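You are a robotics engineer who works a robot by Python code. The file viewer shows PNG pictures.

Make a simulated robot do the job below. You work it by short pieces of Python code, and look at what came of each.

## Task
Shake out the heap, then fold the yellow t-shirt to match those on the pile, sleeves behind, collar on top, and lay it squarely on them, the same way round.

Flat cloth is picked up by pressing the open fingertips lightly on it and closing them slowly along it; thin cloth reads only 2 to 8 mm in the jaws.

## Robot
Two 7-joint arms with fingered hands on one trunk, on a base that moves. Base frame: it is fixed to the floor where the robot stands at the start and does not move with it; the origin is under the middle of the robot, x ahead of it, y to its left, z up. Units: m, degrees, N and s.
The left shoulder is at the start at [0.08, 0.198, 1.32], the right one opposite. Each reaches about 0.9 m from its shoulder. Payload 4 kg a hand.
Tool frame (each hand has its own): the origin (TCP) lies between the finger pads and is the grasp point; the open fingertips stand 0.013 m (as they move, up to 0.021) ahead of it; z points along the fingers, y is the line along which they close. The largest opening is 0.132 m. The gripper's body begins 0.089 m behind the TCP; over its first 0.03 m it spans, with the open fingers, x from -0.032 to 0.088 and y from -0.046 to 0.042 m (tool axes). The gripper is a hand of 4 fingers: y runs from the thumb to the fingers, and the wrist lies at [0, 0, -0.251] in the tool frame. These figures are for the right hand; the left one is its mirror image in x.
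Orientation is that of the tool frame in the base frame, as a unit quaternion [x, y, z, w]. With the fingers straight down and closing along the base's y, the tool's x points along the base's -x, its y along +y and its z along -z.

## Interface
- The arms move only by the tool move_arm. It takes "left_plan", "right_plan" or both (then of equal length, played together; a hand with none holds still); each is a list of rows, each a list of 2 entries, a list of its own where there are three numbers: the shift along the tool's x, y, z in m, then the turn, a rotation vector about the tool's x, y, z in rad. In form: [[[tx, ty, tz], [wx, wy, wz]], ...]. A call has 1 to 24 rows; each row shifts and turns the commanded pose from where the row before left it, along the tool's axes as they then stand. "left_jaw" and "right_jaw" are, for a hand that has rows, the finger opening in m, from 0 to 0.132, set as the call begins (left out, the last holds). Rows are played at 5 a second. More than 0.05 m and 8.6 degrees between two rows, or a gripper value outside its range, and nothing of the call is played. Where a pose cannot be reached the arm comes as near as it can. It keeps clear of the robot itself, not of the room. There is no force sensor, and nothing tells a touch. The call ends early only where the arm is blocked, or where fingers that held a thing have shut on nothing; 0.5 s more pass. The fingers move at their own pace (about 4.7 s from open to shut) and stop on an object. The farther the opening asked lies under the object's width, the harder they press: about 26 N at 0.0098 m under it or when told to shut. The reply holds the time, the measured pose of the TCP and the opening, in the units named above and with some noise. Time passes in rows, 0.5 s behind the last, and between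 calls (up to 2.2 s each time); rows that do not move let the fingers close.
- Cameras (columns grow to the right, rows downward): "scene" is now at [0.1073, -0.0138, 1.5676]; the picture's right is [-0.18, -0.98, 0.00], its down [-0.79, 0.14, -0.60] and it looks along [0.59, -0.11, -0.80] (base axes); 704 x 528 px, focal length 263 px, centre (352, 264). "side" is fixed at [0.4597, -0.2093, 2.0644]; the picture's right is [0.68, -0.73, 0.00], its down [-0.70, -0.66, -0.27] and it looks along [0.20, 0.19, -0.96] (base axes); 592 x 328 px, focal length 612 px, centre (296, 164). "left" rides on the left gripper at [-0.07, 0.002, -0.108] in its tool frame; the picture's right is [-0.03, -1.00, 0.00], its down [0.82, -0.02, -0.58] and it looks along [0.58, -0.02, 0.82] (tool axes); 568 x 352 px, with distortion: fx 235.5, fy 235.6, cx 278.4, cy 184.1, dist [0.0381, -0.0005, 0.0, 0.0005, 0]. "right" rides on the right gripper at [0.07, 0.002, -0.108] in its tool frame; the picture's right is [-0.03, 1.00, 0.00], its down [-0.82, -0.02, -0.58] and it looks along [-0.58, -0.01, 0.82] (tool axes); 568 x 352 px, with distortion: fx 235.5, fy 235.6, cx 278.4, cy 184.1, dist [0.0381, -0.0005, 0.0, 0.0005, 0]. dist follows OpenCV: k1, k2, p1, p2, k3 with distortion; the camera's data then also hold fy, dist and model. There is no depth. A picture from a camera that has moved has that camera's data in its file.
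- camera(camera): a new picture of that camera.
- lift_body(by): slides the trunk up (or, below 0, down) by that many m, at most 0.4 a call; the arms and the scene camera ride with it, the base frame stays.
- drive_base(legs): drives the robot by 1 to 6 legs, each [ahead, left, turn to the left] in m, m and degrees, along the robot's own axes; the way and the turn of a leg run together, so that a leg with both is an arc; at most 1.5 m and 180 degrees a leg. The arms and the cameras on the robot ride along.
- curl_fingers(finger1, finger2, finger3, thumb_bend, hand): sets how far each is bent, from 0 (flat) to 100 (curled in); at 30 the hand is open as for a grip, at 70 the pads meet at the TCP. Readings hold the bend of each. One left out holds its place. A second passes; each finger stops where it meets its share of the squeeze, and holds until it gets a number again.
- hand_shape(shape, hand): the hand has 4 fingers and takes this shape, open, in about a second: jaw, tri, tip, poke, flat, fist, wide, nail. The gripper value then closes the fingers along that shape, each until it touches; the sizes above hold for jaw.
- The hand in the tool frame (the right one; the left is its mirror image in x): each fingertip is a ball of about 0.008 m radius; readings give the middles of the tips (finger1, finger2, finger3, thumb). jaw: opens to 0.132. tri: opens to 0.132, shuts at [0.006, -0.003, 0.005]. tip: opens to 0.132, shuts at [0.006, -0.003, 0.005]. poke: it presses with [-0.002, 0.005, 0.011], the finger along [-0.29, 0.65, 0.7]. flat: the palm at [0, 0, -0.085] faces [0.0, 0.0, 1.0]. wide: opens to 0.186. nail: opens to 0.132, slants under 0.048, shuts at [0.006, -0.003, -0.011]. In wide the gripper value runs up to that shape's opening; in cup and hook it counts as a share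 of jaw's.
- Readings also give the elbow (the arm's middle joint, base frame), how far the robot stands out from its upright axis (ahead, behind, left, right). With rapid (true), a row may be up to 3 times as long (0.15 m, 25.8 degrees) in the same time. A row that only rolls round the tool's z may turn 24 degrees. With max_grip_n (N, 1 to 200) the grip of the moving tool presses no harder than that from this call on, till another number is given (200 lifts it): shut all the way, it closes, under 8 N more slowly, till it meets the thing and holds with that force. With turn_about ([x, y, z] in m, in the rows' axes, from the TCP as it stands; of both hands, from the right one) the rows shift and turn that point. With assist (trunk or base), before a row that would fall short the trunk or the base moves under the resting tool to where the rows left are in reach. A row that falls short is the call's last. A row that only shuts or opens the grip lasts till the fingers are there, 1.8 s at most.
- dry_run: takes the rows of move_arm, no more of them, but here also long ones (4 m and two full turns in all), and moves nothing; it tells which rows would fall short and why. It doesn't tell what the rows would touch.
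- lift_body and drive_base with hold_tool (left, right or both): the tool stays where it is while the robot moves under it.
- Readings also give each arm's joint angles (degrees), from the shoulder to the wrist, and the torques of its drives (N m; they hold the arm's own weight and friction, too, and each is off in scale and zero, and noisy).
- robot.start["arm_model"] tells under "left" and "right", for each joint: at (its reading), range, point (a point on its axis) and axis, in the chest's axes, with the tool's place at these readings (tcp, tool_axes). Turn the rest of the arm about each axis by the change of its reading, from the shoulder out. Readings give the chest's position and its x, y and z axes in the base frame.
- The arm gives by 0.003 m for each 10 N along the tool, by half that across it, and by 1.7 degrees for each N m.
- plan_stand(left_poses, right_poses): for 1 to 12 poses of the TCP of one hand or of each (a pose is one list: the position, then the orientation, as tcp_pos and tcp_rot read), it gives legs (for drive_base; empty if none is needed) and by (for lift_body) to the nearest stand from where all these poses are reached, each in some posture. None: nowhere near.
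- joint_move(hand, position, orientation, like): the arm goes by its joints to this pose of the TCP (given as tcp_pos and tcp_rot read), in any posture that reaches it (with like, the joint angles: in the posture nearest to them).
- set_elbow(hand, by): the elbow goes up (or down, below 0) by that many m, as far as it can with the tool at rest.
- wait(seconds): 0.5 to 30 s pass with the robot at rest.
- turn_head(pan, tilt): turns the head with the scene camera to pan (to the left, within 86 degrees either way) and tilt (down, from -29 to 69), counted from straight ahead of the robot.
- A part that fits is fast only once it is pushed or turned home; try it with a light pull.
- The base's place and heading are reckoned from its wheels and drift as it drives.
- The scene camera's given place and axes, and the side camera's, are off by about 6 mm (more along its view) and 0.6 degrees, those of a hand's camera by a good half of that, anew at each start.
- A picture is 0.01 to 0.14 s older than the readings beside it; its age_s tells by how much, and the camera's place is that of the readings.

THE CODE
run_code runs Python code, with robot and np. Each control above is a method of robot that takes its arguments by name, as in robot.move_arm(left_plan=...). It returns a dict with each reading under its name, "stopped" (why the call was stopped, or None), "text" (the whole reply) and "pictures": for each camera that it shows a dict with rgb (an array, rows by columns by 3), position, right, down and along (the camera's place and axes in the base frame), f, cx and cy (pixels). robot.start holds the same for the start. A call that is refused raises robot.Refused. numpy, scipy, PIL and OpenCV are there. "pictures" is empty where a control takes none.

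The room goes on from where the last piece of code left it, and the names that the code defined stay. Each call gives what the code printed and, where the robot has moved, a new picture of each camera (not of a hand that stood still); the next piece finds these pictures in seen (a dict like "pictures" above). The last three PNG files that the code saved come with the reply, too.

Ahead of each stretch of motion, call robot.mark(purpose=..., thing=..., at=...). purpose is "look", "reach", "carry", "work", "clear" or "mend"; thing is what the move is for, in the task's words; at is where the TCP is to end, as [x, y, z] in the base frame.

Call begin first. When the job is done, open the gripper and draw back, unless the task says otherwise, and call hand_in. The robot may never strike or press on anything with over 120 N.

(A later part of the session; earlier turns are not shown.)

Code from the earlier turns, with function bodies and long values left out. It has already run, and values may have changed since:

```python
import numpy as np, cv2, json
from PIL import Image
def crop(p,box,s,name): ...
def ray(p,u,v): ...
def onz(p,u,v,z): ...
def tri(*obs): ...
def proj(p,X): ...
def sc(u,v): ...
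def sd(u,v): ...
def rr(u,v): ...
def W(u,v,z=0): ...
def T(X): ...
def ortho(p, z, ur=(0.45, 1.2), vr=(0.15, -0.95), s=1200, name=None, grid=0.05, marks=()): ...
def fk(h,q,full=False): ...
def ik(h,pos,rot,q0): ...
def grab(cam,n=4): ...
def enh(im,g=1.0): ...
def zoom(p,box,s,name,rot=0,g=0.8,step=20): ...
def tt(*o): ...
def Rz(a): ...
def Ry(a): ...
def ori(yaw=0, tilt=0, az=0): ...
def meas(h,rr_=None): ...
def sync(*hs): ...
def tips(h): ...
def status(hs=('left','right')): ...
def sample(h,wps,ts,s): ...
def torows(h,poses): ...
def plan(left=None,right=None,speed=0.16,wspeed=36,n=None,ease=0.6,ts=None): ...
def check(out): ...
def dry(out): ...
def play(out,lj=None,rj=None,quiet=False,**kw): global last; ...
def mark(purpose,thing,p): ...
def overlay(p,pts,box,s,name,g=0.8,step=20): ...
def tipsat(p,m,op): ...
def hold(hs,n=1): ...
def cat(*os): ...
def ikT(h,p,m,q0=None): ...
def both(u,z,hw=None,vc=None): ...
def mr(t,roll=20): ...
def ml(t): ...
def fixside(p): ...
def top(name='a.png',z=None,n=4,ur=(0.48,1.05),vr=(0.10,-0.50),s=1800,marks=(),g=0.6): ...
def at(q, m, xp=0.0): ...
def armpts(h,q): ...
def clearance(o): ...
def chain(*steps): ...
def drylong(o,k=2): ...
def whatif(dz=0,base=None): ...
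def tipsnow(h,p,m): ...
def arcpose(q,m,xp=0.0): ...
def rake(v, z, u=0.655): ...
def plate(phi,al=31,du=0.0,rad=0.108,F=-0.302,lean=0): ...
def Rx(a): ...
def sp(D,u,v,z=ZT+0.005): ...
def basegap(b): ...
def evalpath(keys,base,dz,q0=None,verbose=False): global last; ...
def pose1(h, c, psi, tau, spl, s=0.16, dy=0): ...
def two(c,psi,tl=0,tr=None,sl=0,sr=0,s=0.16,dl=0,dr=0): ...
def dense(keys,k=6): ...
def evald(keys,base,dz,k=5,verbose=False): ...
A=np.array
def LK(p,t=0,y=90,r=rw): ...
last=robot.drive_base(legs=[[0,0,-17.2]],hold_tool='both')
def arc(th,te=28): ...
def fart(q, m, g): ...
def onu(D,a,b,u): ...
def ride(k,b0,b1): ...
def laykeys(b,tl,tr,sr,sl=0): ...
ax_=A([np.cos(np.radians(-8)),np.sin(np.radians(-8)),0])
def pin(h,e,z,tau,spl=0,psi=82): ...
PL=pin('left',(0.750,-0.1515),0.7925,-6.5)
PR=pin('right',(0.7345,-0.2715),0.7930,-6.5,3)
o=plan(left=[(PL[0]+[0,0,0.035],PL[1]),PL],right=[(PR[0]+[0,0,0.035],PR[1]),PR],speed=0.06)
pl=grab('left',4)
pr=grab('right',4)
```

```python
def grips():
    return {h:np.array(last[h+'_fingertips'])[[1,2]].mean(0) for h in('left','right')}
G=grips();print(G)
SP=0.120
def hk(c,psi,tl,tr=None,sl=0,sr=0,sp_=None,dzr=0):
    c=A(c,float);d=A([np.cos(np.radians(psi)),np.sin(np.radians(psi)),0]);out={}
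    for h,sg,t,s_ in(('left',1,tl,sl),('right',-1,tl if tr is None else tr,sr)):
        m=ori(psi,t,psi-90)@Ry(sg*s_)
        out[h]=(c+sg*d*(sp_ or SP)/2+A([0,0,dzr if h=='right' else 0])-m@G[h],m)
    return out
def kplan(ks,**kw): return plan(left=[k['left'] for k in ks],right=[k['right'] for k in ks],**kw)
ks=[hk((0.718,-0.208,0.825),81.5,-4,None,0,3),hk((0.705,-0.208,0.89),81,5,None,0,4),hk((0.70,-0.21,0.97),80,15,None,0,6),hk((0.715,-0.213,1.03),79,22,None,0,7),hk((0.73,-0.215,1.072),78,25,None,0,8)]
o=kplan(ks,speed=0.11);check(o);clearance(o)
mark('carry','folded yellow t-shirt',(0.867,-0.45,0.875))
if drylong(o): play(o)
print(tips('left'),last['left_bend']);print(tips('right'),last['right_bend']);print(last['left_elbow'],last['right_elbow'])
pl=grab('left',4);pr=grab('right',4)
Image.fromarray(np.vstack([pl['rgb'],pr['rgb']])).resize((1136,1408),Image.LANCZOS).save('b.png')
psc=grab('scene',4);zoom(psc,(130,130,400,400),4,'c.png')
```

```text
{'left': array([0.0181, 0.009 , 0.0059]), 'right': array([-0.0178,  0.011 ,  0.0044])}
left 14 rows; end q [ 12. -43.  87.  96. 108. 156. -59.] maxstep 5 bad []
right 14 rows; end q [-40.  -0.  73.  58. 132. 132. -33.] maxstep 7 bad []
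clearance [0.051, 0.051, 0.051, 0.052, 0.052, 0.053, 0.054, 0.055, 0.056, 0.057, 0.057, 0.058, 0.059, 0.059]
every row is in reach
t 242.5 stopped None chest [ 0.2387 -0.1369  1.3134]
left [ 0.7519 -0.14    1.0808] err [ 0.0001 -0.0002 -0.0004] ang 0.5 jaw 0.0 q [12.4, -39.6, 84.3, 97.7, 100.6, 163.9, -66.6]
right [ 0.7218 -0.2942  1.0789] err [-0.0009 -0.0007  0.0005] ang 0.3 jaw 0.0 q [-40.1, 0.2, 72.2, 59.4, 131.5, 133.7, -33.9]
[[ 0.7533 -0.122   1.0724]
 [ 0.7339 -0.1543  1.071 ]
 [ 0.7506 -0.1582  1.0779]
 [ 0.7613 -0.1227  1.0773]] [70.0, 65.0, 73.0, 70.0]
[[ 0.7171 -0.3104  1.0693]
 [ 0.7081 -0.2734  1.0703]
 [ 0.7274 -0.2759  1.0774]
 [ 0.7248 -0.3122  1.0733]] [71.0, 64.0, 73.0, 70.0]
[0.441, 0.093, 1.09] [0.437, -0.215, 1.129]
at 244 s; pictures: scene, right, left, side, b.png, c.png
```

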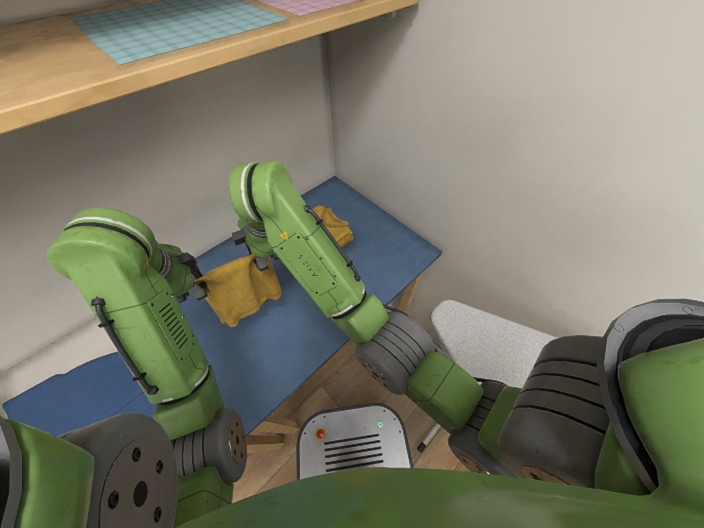

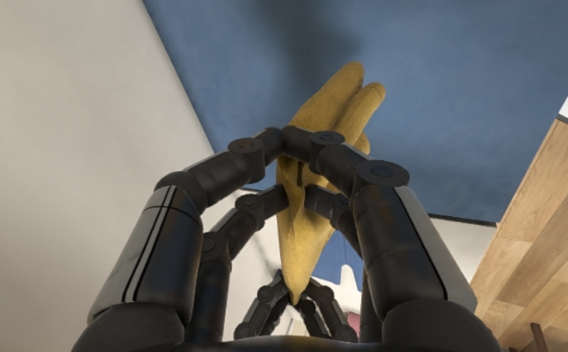

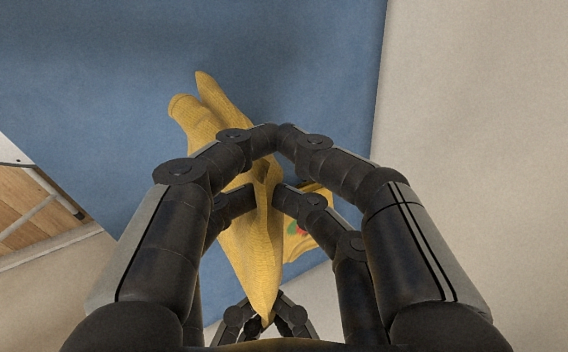

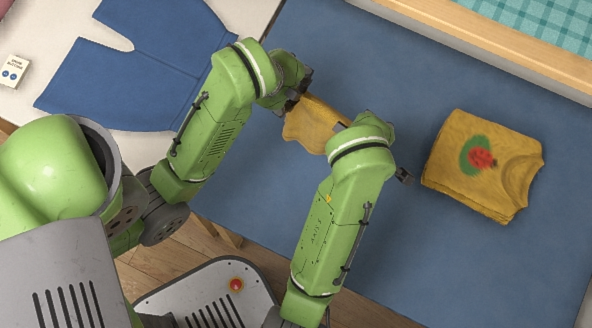

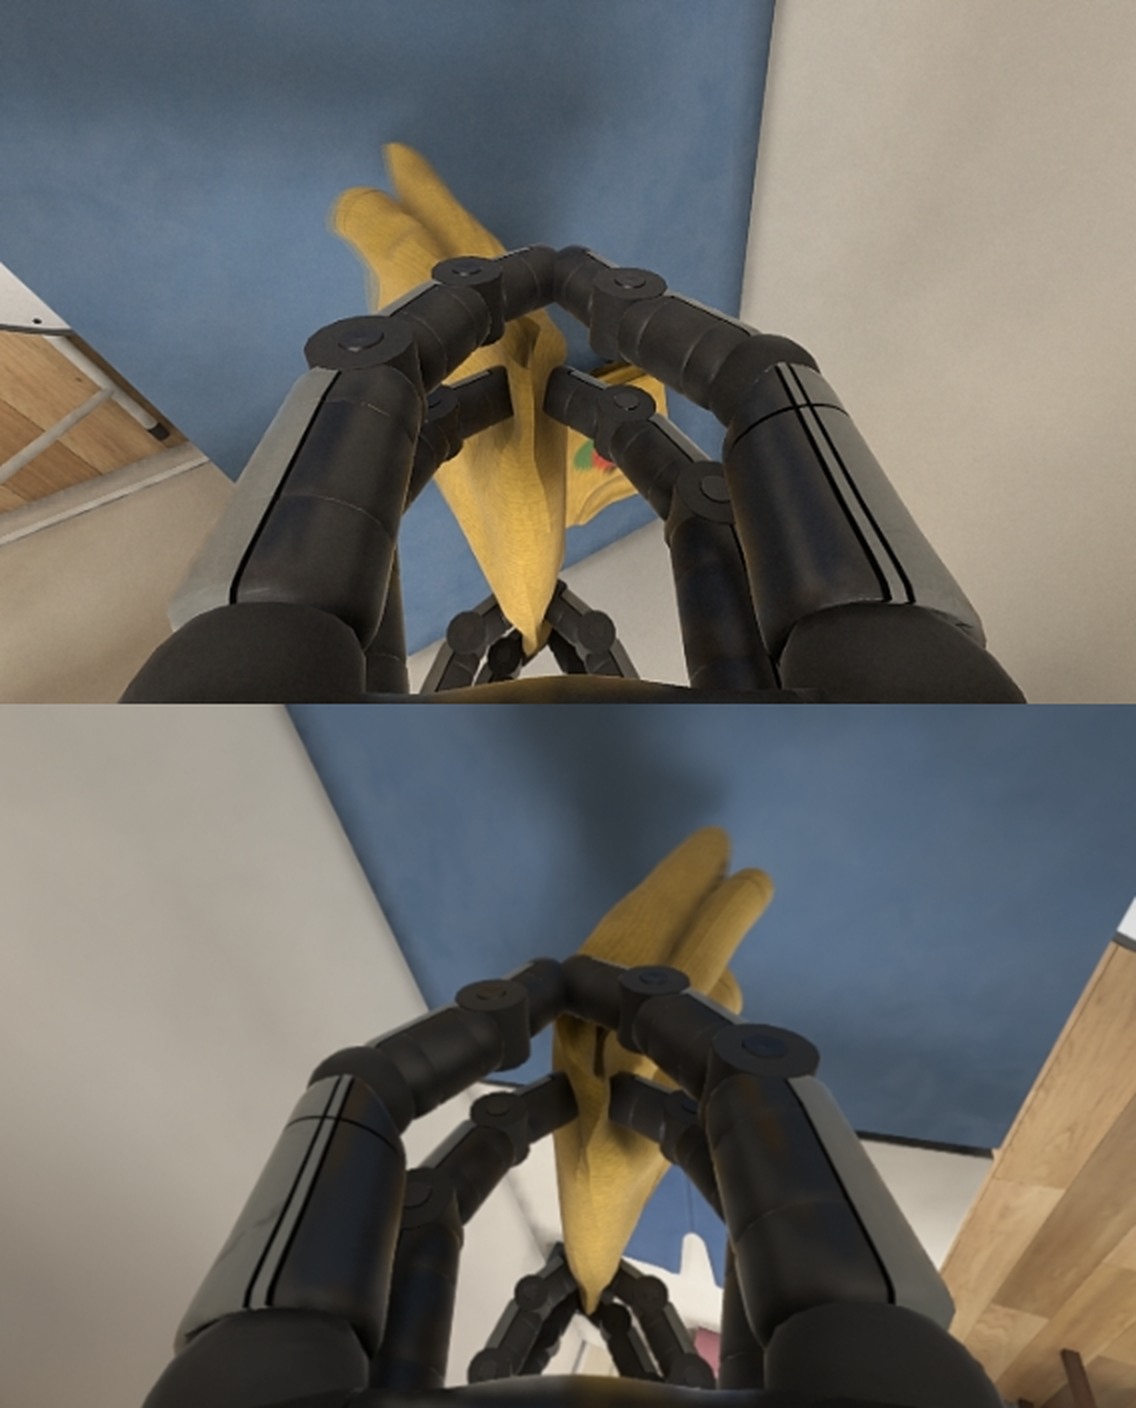

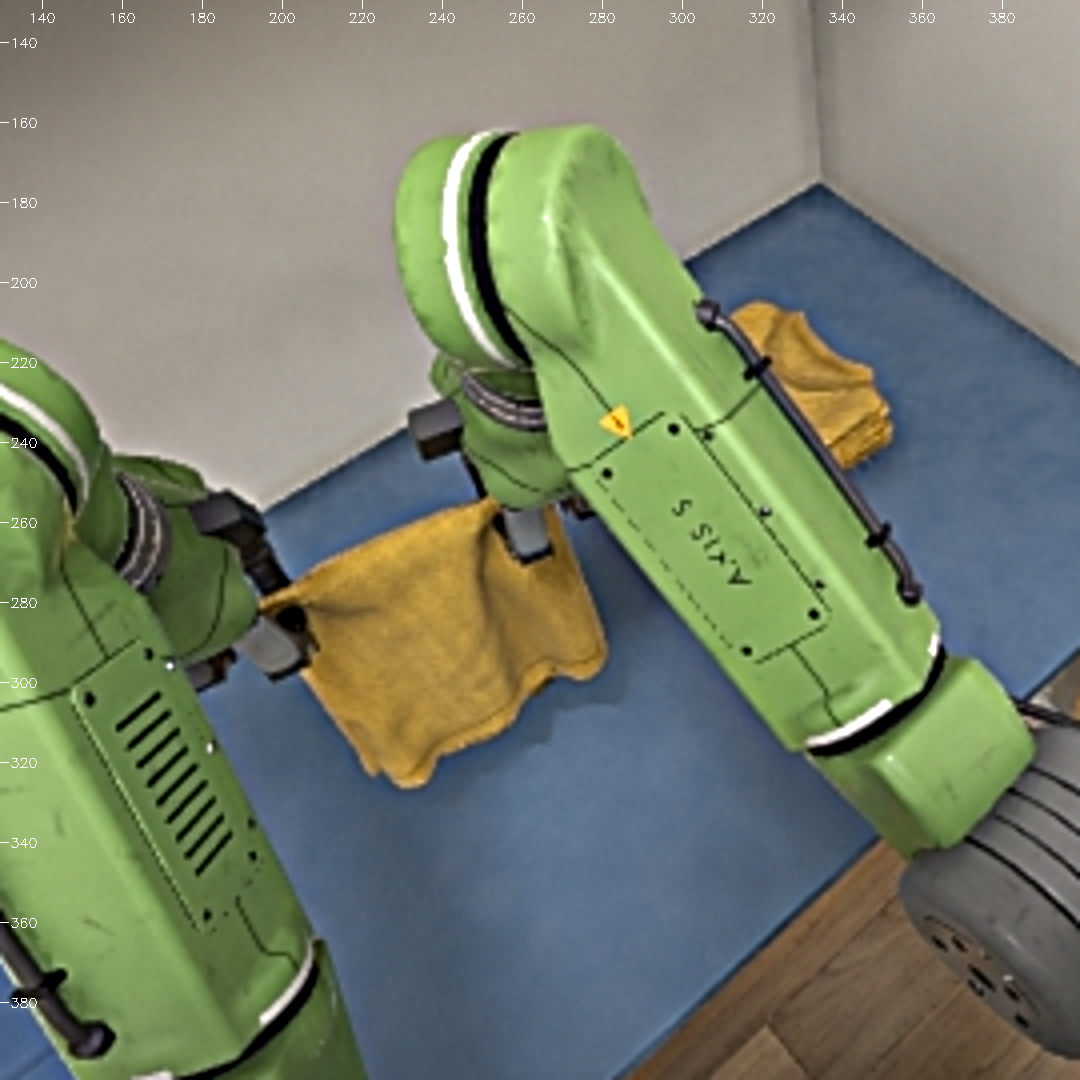

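```python
psc=grab('scene',8);pl=grab('left',4);pr=grab('right',4)
zoom(psc,(240,385,470,480),6,'a.png',step=10)
for nm,(a,b),z in[('foot end',(419,449),0.0),('foot end',(422,447),0.02),('leg',(297,429),0.0),('leg',(296,424),0.0),('base L',(297,465),0.25),('base F',(350,406),0.25),('base R',(411,465),0.25)]:print(nm,T(onz(psc,a,b,z)))
print(last['robot x, y, heading'],T([*last['robot x, y, heading'][:2],0]),last['stands out'])
print('shL',tt((pl,198,73),(psc,223,322)),'hemL',tt((pl,172,97),(psc,232,325)),'hemR',tt((pr,383,85),(psc,278,298)))
for s in np.linspace(0,1,6):print(basegap(A([0.238+0.072*s,-0.135-0.075*s,-35.1-15*s])))
```

```text
foot end [ 0.069  -0.4191  0.    ]
foot end [ 0.0674 -0.4331  0.02  ]
leg [ 0.5392 -0.0364  0.    ]
leg [ 0.56   -0.0455  0.    ]
base L [0.4059 0.0088 0.25  ]
base F [ 0.4141 -0.2847  0.25  ]
base R [ 0.0978 -0.3208  0.25  ]
[0.2667, -0.0626, -18.7] [ 0.2382 -0.1354  0.    ] [0.53, 0.28, 0.36, 0.29]
shL (array([ 0.7519, -0.128 ,  0.8716]), [0.0038, 0.0038]) hemL (array([ 0.7159, -0.1417,  0.8891]), [0.0055, 0.0055]) hemR (array([ 0.6903, -0.2785,  0.9092]), [0.0007, 0.0007])
[np.float64(0.051), np.float64(0.023)]
[np.float64(0.046), np.float64(0.022)]
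[np.float64(0.043), np.float64(0.026)]
[np.float64(0.041), np.float64(0.032)]
[np.float64(0.04), np.float64(0.035)]
[np.float64(0.041), np.float64(0.036)]
at 244 s; pictures: a.png
```

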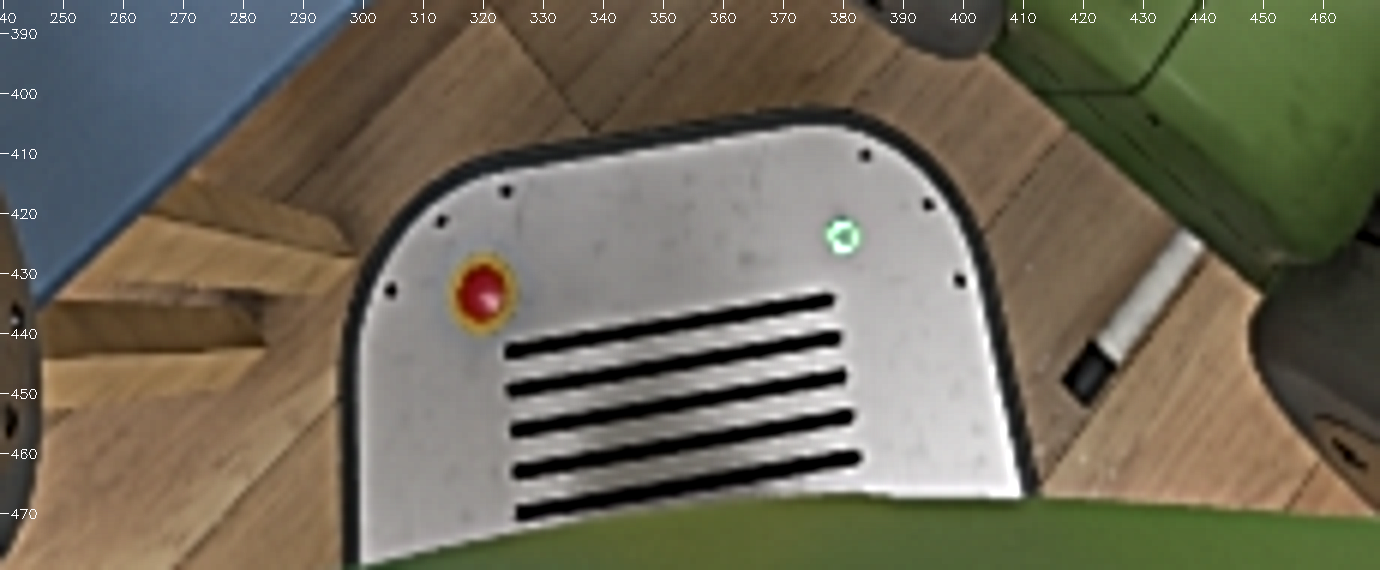

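```python
mark('carry','folded yellow t-shirt',(0.867,-0.45,0.875))
last=robot.drive_base(legs=[[0.105,-0.015,-15]])
print(last['stopped'],last['robot x, y, heading'],T([*last['robot x, y, heading'][:2],0]));sync();status()
print(tips('left'));print(tips('right'))
pl=grab('left',4);pr=grab('right',4)
Image.fromarray(np.vstack([pl['rgb'],pr['rgb']])).resize((1136,1408),Image.LANCZOS).save('b.png')
```

```text
None [0.3544, -0.1228, -33.9] [ 0.3053 -0.2179  0.    ]
t 245.7 stopped None chest [ 0.3053 -0.2199  1.3134]
left [ 0.7998 -0.3556  1.0814] err [0. 0. 0.] ang 0.0 jaw 0.0 q [12.3, -39.8, 84.4, 97.9, 100.5, 164.0, -66.6]
right [ 0.7316 -0.4965  1.0784] err [0. 0. 0.] ang 0.0 jaw 0.0 q [-40.3, -0.4, 73.4, 58.3, 131.9, 132.7, -33.3]
[[ 0.8059 -0.3386  1.073 ]
 [ 0.7784 -0.365   1.0703]
 [ 0.7939 -0.3729  1.0785]
 [ 0.8135 -0.3414  1.0779]]
[[ 0.7228 -0.511   1.0688]
 [ 0.7237 -0.4729  1.0697]
 [ 0.74   -0.4803  1.077 ]
 [ 0.7298 -0.5147  1.0728]]
at 247 s; pictures: scene, right, left, side, b.png
```

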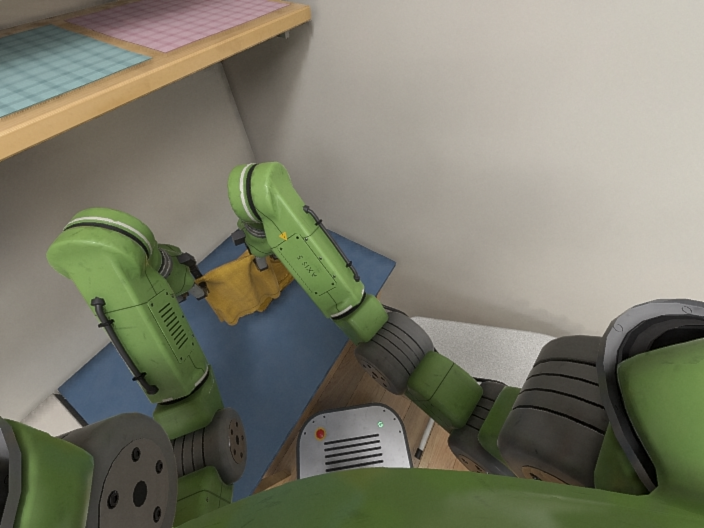

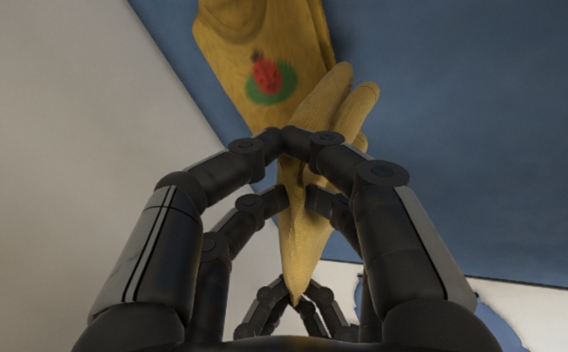

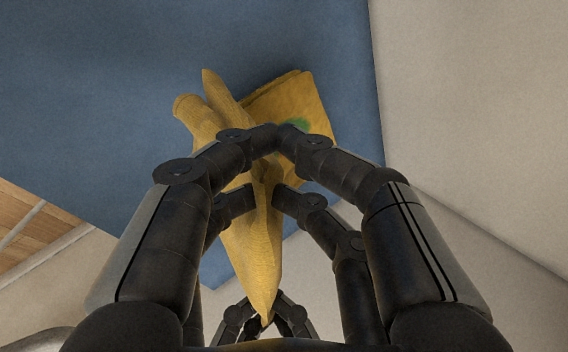

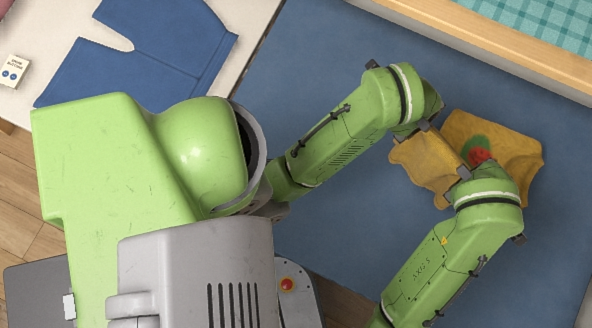

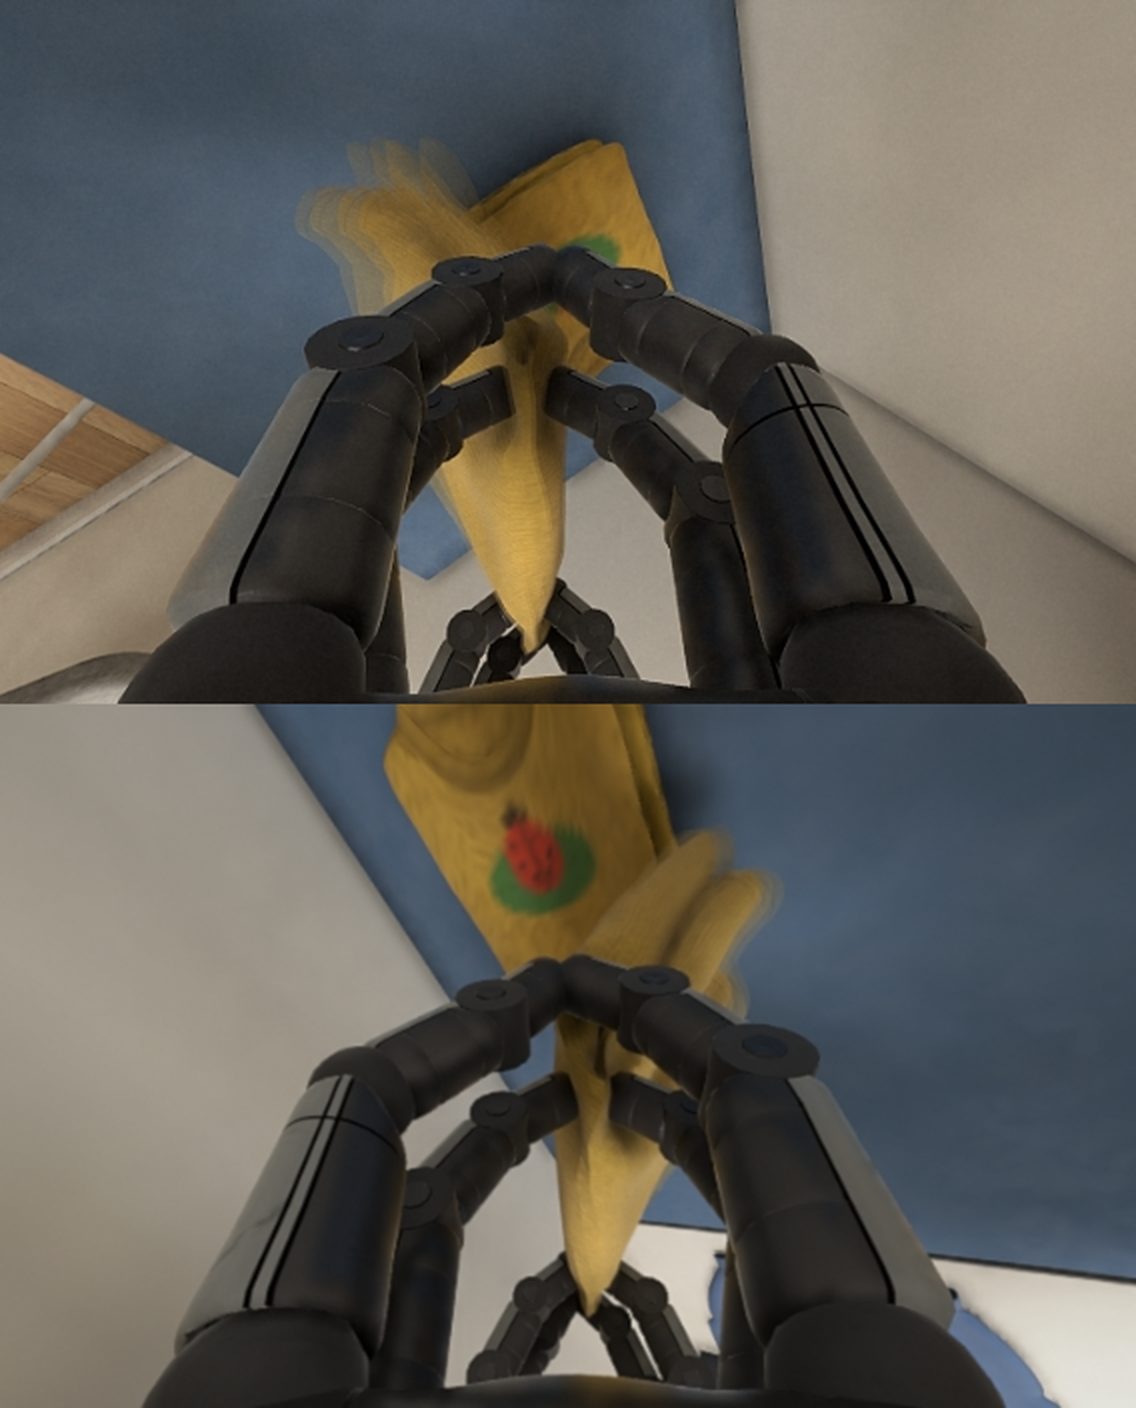

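```python
pl=grab('left',4);pr=grab('right',4);sdf=fixside(grab('side',6))
zoom(pl,(220,50,360,190),7,'a.png',step=10);zoom(pr,(180,0,350,130),7,'b.png',step=10)
for z in(0.845,0.855):
    print(z,'farfold',T(onz(pl,311,73,z)),'head',T(onz(pr,256.5,55.5,z)),'farsh',T(onz(pr,192.5,29,z)))
print(tt((pl,311,73),(sdf,456,108)),tt((pr,256.5,55.5),(sdf,494,163)),tt((pr,192.5,29),(sdf,541,142)))
G=grips();print(G,np.linalg.norm(tips('left')[1:3].mean(0)-tips('right')[1:3].mean(0)))
```

```text
0.845 farfold [ 0.9466 -0.4257  0.845 ] head [ 0.8646 -0.5482  0.845 ] farsh [ 0.9463 -0.6169  0.845 ]
0.855 farfold [ 0.9419 -0.421   0.855 ] head [ 0.8581 -0.5483  0.855 ] farsh [ 0.9372 -0.6149  0.855 ]
(array([ 0.9536, -0.4305,  0.8358]), [0.0025, 0.0025]) (array([ 0.8839, -0.5496,  0.8183]), [0.0024, 0.0024]) (array([ 0.9777, -0.6248,  0.8106]), [0.001, 0.001])
{'left': array([0.0181, 0.0086, 0.0037]), 'right': array([-0.0175,  0.01  ,  0.0034])} 0.12053679198771426
at 251 s; pictures: a.png, b.png
```

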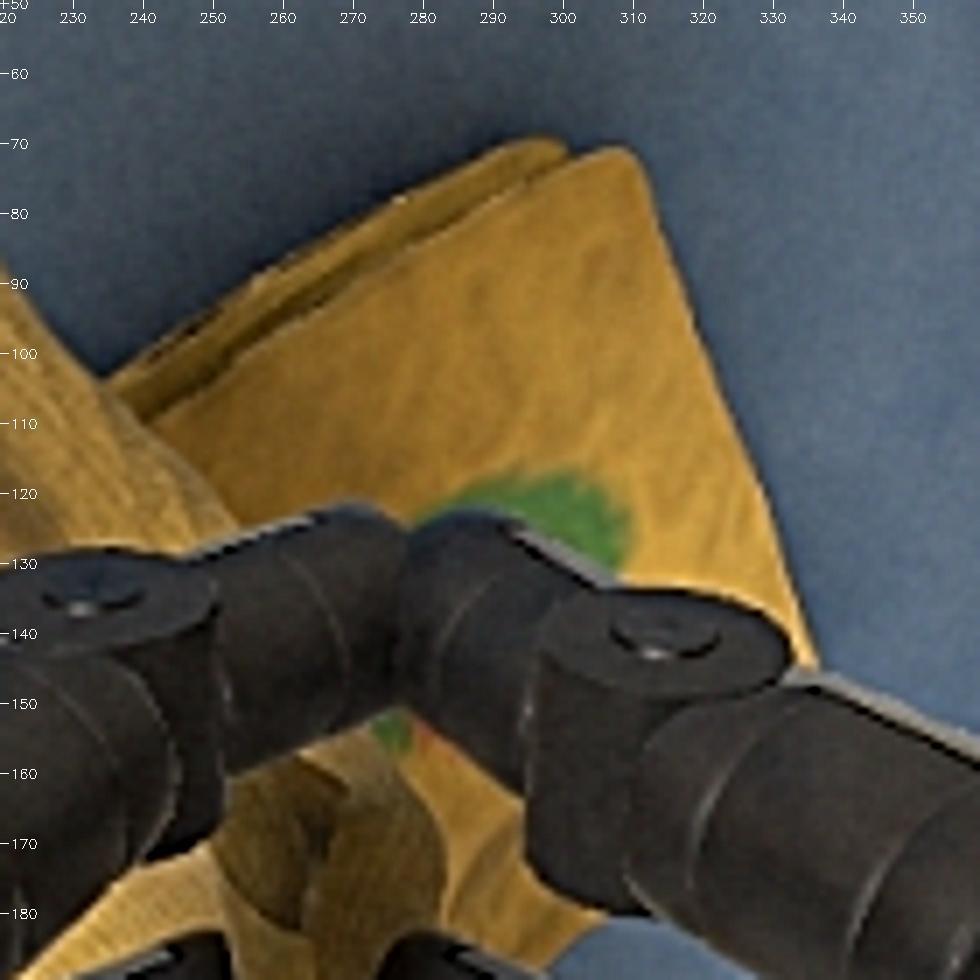

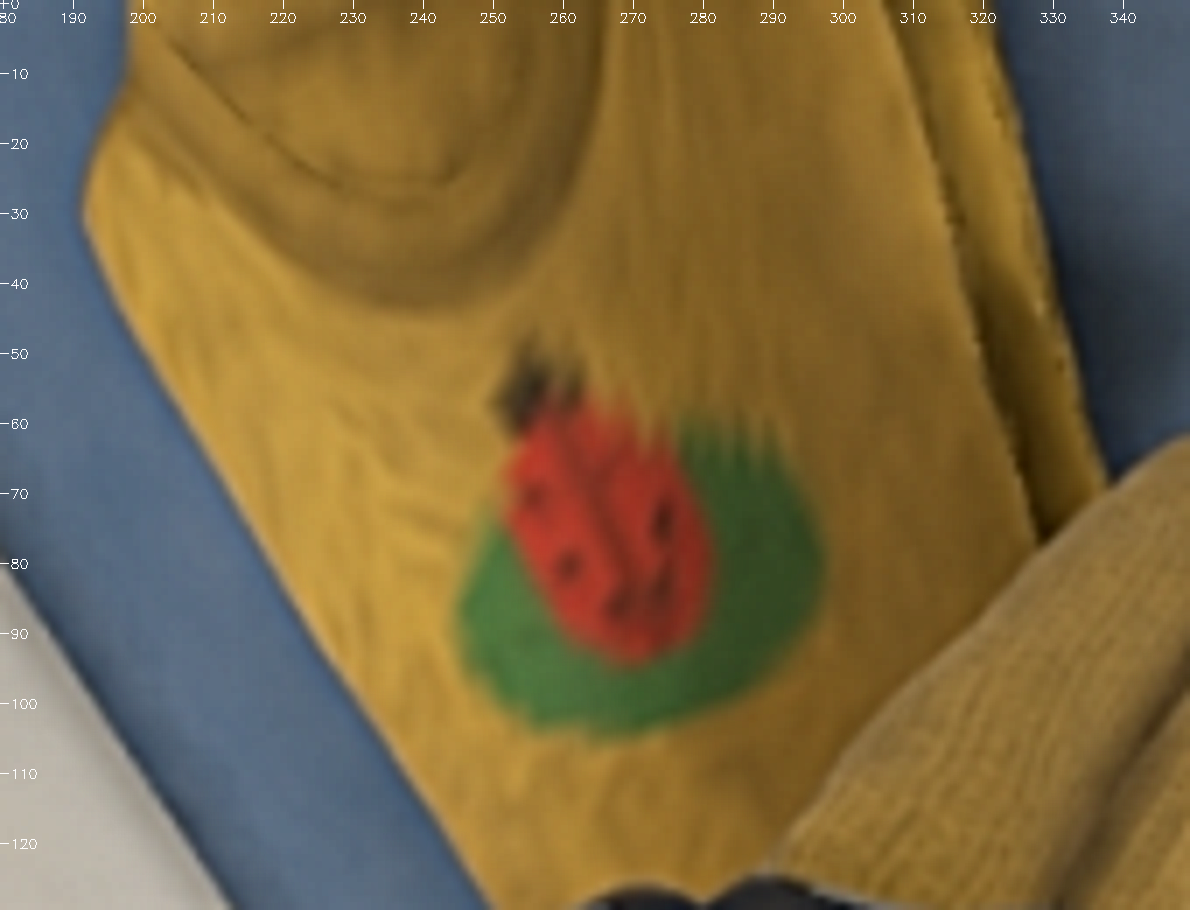

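```python
print([T(onz(pr,a,b,0.85)).round(3) for a,b in[(306,0),(315,30),(327,75)]],[T(onz(pr,a,b,0.843)).round(3) for a,b in[(200,47),(225,95),(248,128)]],[T(onz(pl,a,b,0.843)).round(3) for a,b in[(300,73),(275,87),(243,109),(322,103),(335,143)]])
UC=0.863
ksA=[hk((0.79,-0.485,1.078),45,25,25,0,10),hk((0.825,-0.56,1.078),25,25,25,0,12),hk((0.853,-0.64,1.072),7,26,25,0,13),hk((UC,-0.676,1.052),0,27,25,0,14),hk((UC,-0.676,1.022),0,27,24,0,14)]
oA=kplan(ksA,speed=0.09,wspeed=22);check(oA);clearance(oA);drylong(oA)
ksB=[hk((UC,-0.625,1.012),0,27,23,0,14),hk((UC,-0.578,0.98),0,27,21,1,15),hk((UC,-0.532,0.942),0,26,18,2,16),hk((UC,-0.487,0.905),0,26,15,3,17),hk((UC,-0.455,0.885),0,25,13,4,18)]
oA2,oB=chain(dict(left=[k['left'] for k in ksA],right=[k['right'] for k in ksA],speed=0.09,wspeed=22),dict(left=[k['left'] for k in ksB],right=[k['right'] for k in ksB],speed=0.07))
oo=cat(oA2,oB);check(oo);clearance(oo);drylong(oo)
```

```text
[array([ 0.773, -0.571,  0.85 ]), array([ 0.773, -0.542,  0.85 ]), array([ 0.776, -0.49 ,  0.85 ])] [array([ 0.953, -0.594,  0.843]), array([ 0.957, -0.519,  0.843]), array([ 0.947, -0.453,  0.843])] [array([ 0.931, -0.417,  0.843]), array([ 0.887, -0.414,  0.843]), array([ 0.83 , -0.415,  0.843]), array([ 0.951, -0.481,  0.843]), array([ 0.953, -0.572,  0.843])]
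left 22 rows; end q [  6.  51.  20.  39. 164. 110. -78.] maxstep 6 bad []
right 22 rows; end q [-31.  32.  40.  44. 125. 114.  26.] maxstep 4 bad []
clearance [0.059, 0.059, 0.06, 0.06, 0.061, 0.061, 0.062, 0.063, 0.063, 0.064, 0.065, 0.065, 0.065, 0.066, 0.066, 0.064, 0.06, 0.056, 0.054, 0.055, 0.055, 0.056]
every row is in reach
left 41 rows; end q [  26.   15.   32.   59.  162.  123. -104.] maxstep 6 bad []
right 41 rows; end q [-50.  17.  33.  56. 135. 105.  53.] maxstep 4 bad []
clearance [0.059, 0.059, 0.06, 0.06, 0.061, 0.061, 0.062, 0.063, 0.063, 0.064, 0.065, 0.065, 0.065, 0.066, 0.066, 0.064, 0.06, 0.056, 0.054, 0.055, 0.055, 0.056, 0.055, 0.054, 0.053, 0.052, 0.051, 0.052, 0.053, 0.053, 0.053, 0.052, 0.051, 0.051, 0.051, 0.051, 0.05, 0.049, 0.049, 0.048, 0.047]
every row is in reach
at 256 s; pictures: scene, side
```

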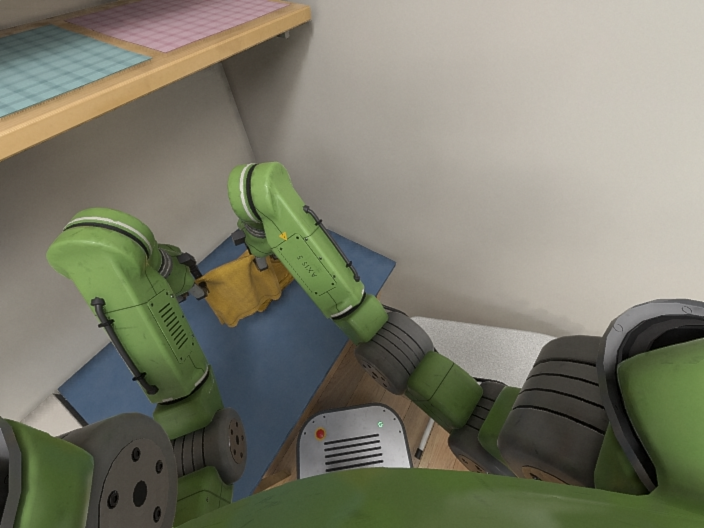

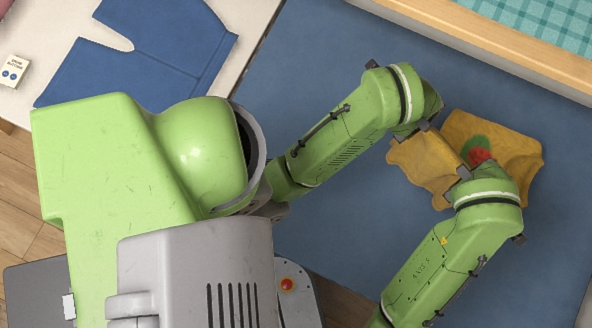

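```python
ksA=[hk((0.79,-0.485,1.073),45,26,26,0,10),hk((0.825,-0.56,1.072),25,27,26,0,12),hk((0.853,-0.64,1.068),7,27,26,0,13),hk((UC,-0.676,1.050),0,27,25,0,14),hk((UC,-0.676,1.022),0,27,24,0,14)]
oA=kplan(ksA,speed=0.085,wspeed=21);check(oA)
mark('carry','folded yellow t-shirt',(UC,-0.455,0.885))
if drylong(oA): play(oA)
print(T(last['left_elbow']),T(last['right_elbow']))
print(tips('left'));print(tips('right'))
pl=grab('left',1);pr=grab('right',1)
Image.fromarray(np.vstack([enh(Image.fromarray(pl['rgb']),0.8),enh(Image.fromarray(pr['rgb']),0.7)])).resize((1136,1408),Image.LANCZOS).save('b.png')
psc=grab('scene',2);zoom(psc,(180,130,400,320),5,'c.png')
```

```text
left 23 rows; end q [  6.  51.  19.  40. 164. 110. -78.] maxstep 5 bad []
right 23 rows; end q [-31.  32.  40.  44. 125. 114.  26.] maxstep 3 bad []
every row is in reach
t 262.3 stopped None chest [ 0.3072 -0.2206  1.3105]
left [ 0.9409 -0.6815  1.0299] err [-0.0002  0.0005  0.0007] ang 0.2 jaw 0.0 q [6.5, 49.1, 23.5, 37.8, 163.3, 110.6, -78.6]
right [ 0.7859 -0.685   1.0249] err [ 0.0007  0.0006 -0.0003] ang 0.3 jaw 0.0 q [-31.3, 30.9, 41.3, 43.5, 124.8, 114.4, 25.6]
[ 0.7212 -0.3582  1.185 ] [ 0.4461 -0.4888  1.15  ]
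[[ 0.9587 -0.6796  1.0214]
 [ 0.9227 -0.667   1.0183]
 [ 0.9228 -0.6832  1.0269]
 [ 0.9597 -0.6874  1.0266]]
[[ 0.7699 -0.6843  1.0138]
 [ 0.8047 -0.6679  1.0176]
 [ 0.8042 -0.6843  1.0252]
 [ 0.7698 -0.6923  1.0177]]
at 263 s; pictures: scene, right, left, side, b.png, c.png
```

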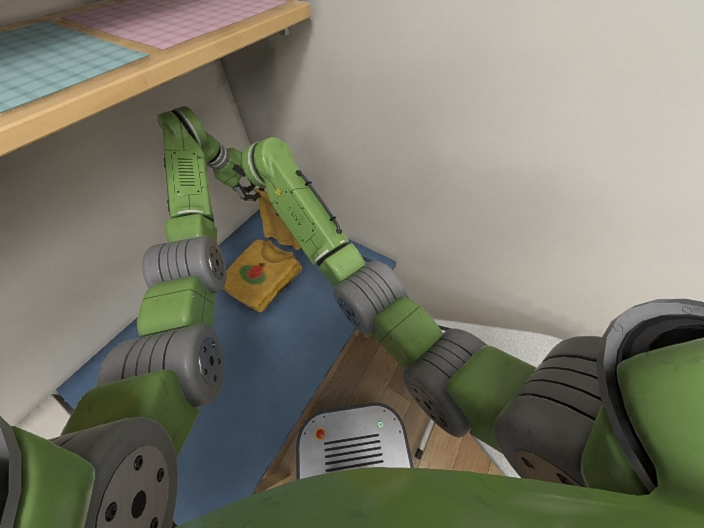

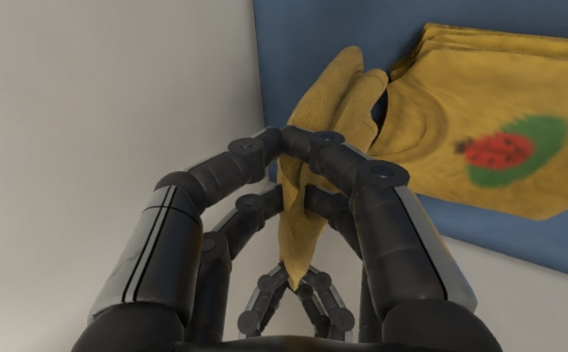

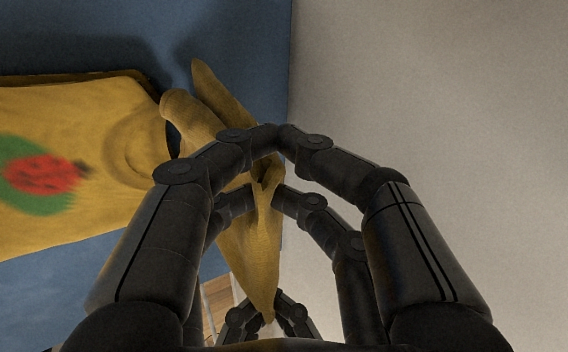

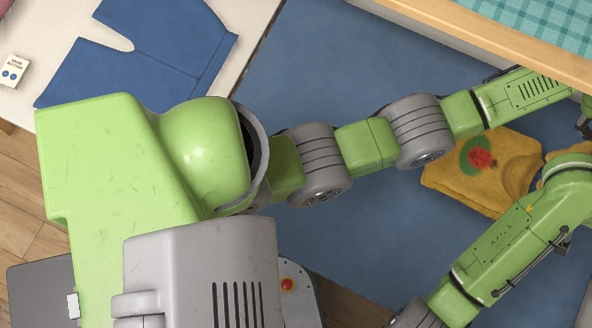

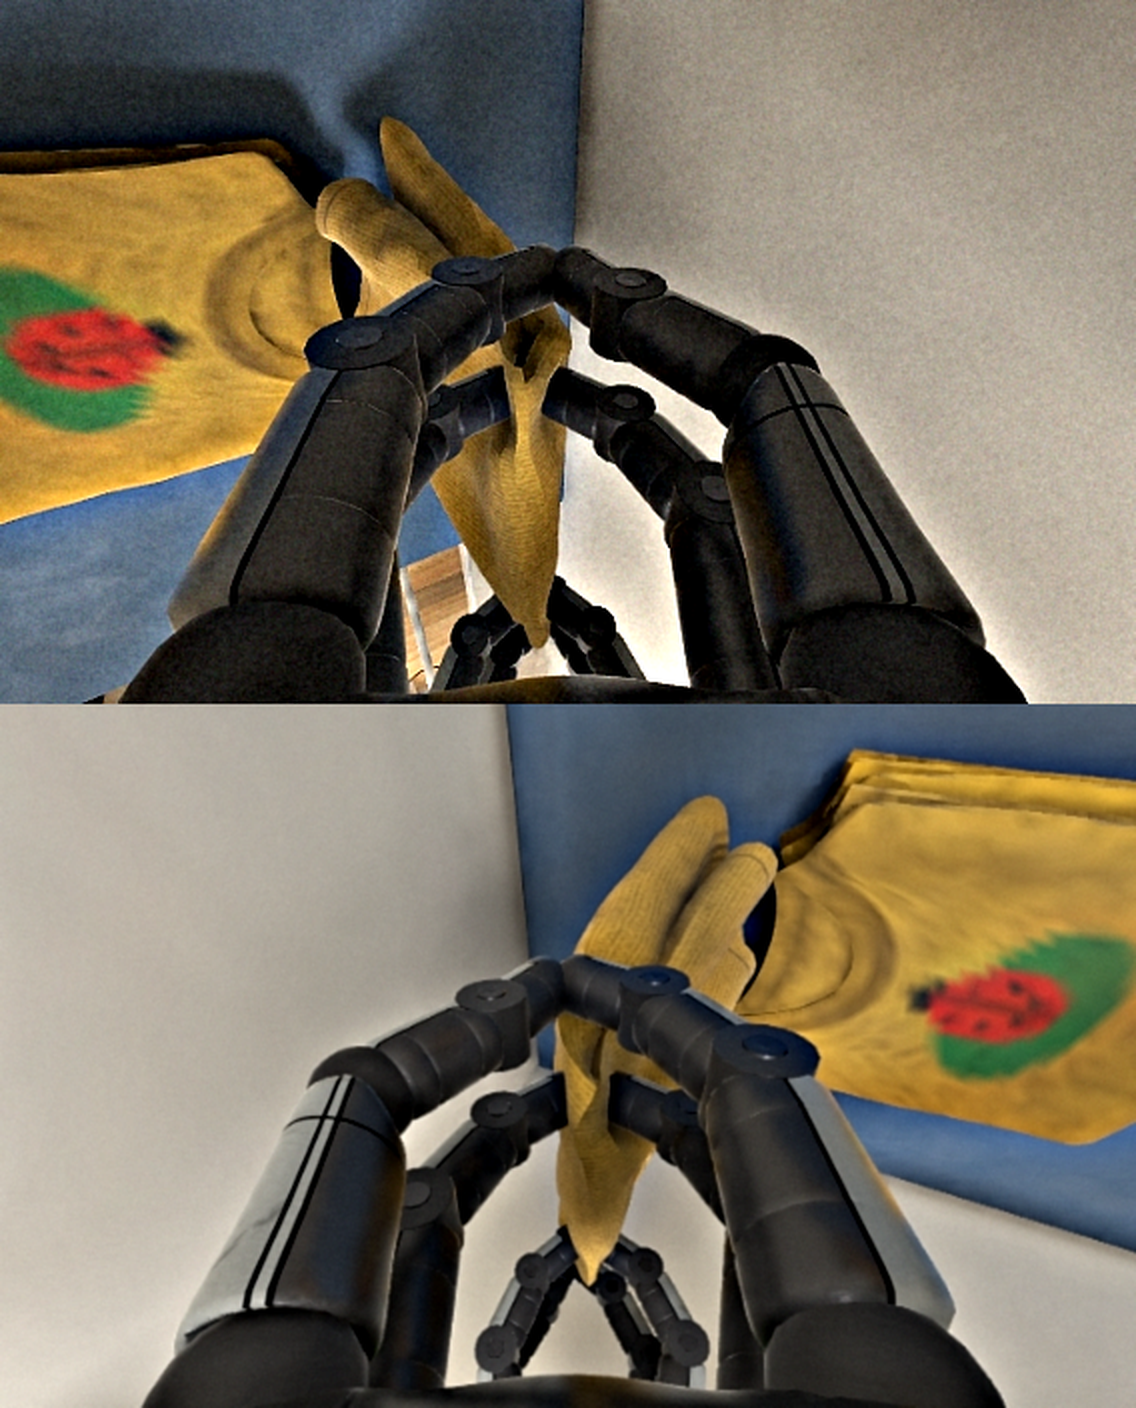

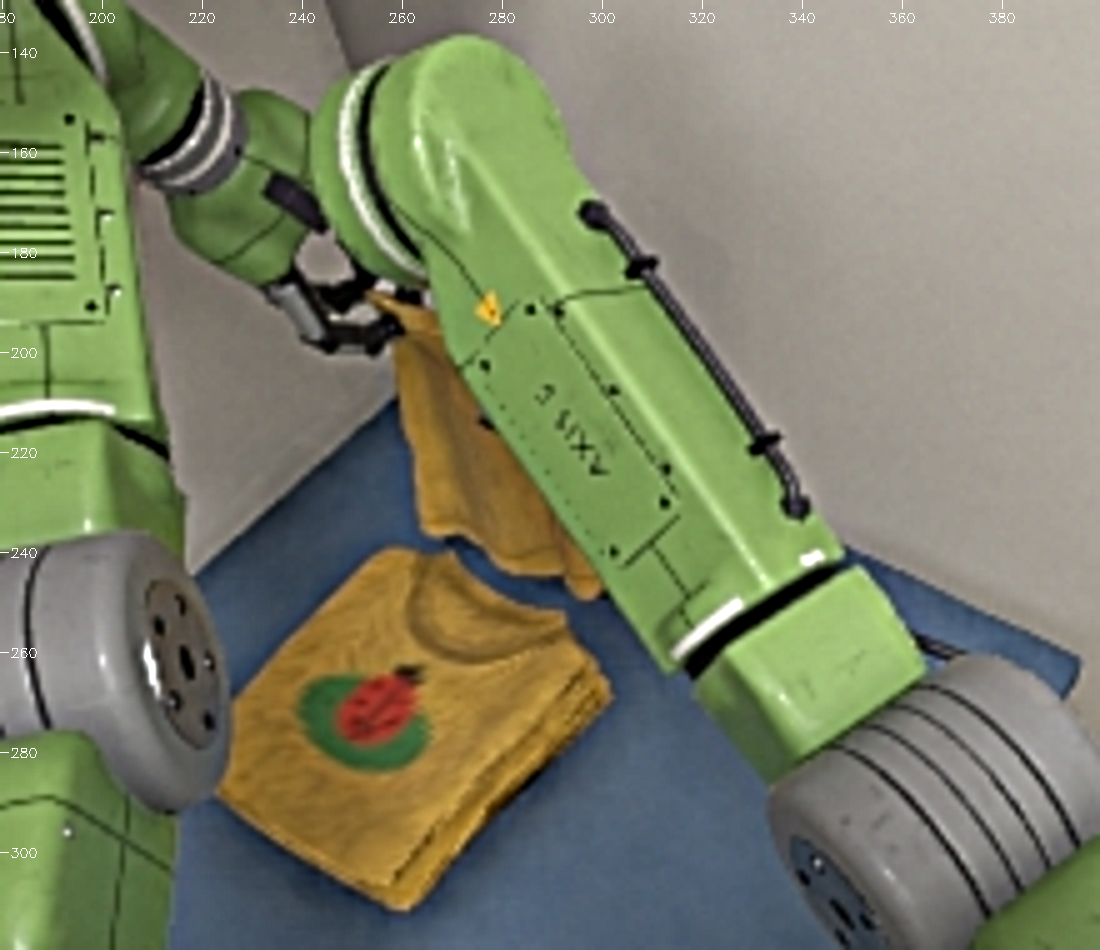

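```python
print('head',tt((pl,81,168),(pr,462,146)))
print('farsh',tt((pl,131,78),(pr,542,219)),'necknear',tt((pr,390,80),(psc,292,252)),'nearsh',tt((pr,431,52),(psc,297,260)))
print('hemL',tt((pl,166,96),(psc,264,235)),'hemR',tt((pr,384,75),(psc,297,249)),'hem mid',tt((pr,375,131),(psc,281,244)))
for z in(0.82,0.84):print(z,'shL',T(onz(pl,193,59,z)),'shR',T(onz(pr,355,47,z)))
```

```text
head (array([ 0.8712, -0.5467,  0.8349]), [0.0017, 0.0017])
farsh (array([ 0.922 , -0.554 ,  0.8954]), [0.0792, 0.0792]) necknear (array([ 0.8082, -0.6427,  0.8478]), [0.0014, 0.0014]) nearsh (array([ 0.7731, -0.6213,  0.8566]), [0.0027, 0.0027])
hemL (array([ 0.9395, -0.6455,  0.8482]), [0.0026, 0.0026]) hemR (array([ 0.7922, -0.6505,  0.8688]), [0.0016, 0.0016]) hem mid (array([ 0.8522, -0.6407,  0.8661]), [0.0018, 0.0018])
0.82 shL [ 0.9692 -0.6806  0.82  ] shR [ 0.7915 -0.6872  0.82  ]
0.84 shL [ 0.972  -0.6773  0.84  ] shR [ 0.7845 -0.6845  0.84  ]
at 263 s; pictures: none, as the robot has not moved
```

```python
ksB=[hk((UC,-0.658,1.004),0,27,23,0,14),hk((UC,-0.62,0.995),0,27,22,0,14),hk((UC,-0.575,0.969),0,27,21,1,15),hk((UC,-0.53,0.935),0,26,18,2,16),hk((UC,-0.495,0.907),0,26,16,3,16)]
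oB=kplan(ksB,speed=0.06);check(oB);clearance(oB)
if drylong(oB): play(oB)
pl=grab('left',3);pr=grab('right',3)
Image.fromarray(np.vstack([enh(Image.fromarray(pl['rgb']),0.8),enh(Image.fromarray(pr['rgb']),0.7)])).resize((1136,1408),Image.LANCZOS).save('b.png')
psc=grab('scene',4);zoom(psc,(180,180,340,330),6,'c.png')
p=top('a.png',z=0.86,n=4,ur=(0.70,1.02),vr=(-0.36,-0.74),s=2800)
```

```text
left 19 rows; end q [ 22.  17.  36.  56. 163. 121. -98.] maxstep 3 bad []
right 19 rows; end q [-47.  18.  37.  53. 130. 110.  47.] maxstep 2 bad []
clearance [0.056, 0.056, 0.056, 0.055, 0.054, 0.053, 0.053, 0.053, 0.053, 0.052, 0.052, 0.051, 0.051, 0.05, 0.049, 0.049, 0.048, 0.048, 0.047]
every row is in reach
t 267.4 stopped None chest [ 0.3069 -0.2189  1.3105]
left [ 0.9408 -0.5009  0.9143] err [-0.0004  0.0006  0.0011] ang 0.4 jaw 0.0 q [22.2, 16.6, 35.8, 56.8, 163.3, 121.0, -98.4]
right [ 0.7856 -0.5041  0.908 ] err [ 0.0004  0.001  -0.0003] ang 0.2 jaw 0.0 q [-46.8, 18.1, 36.1, 53.7, 130.0, 109.7, 46.6]
at 267 s; pictures: scene, right, left, side, b.png, c.png, a.png
```

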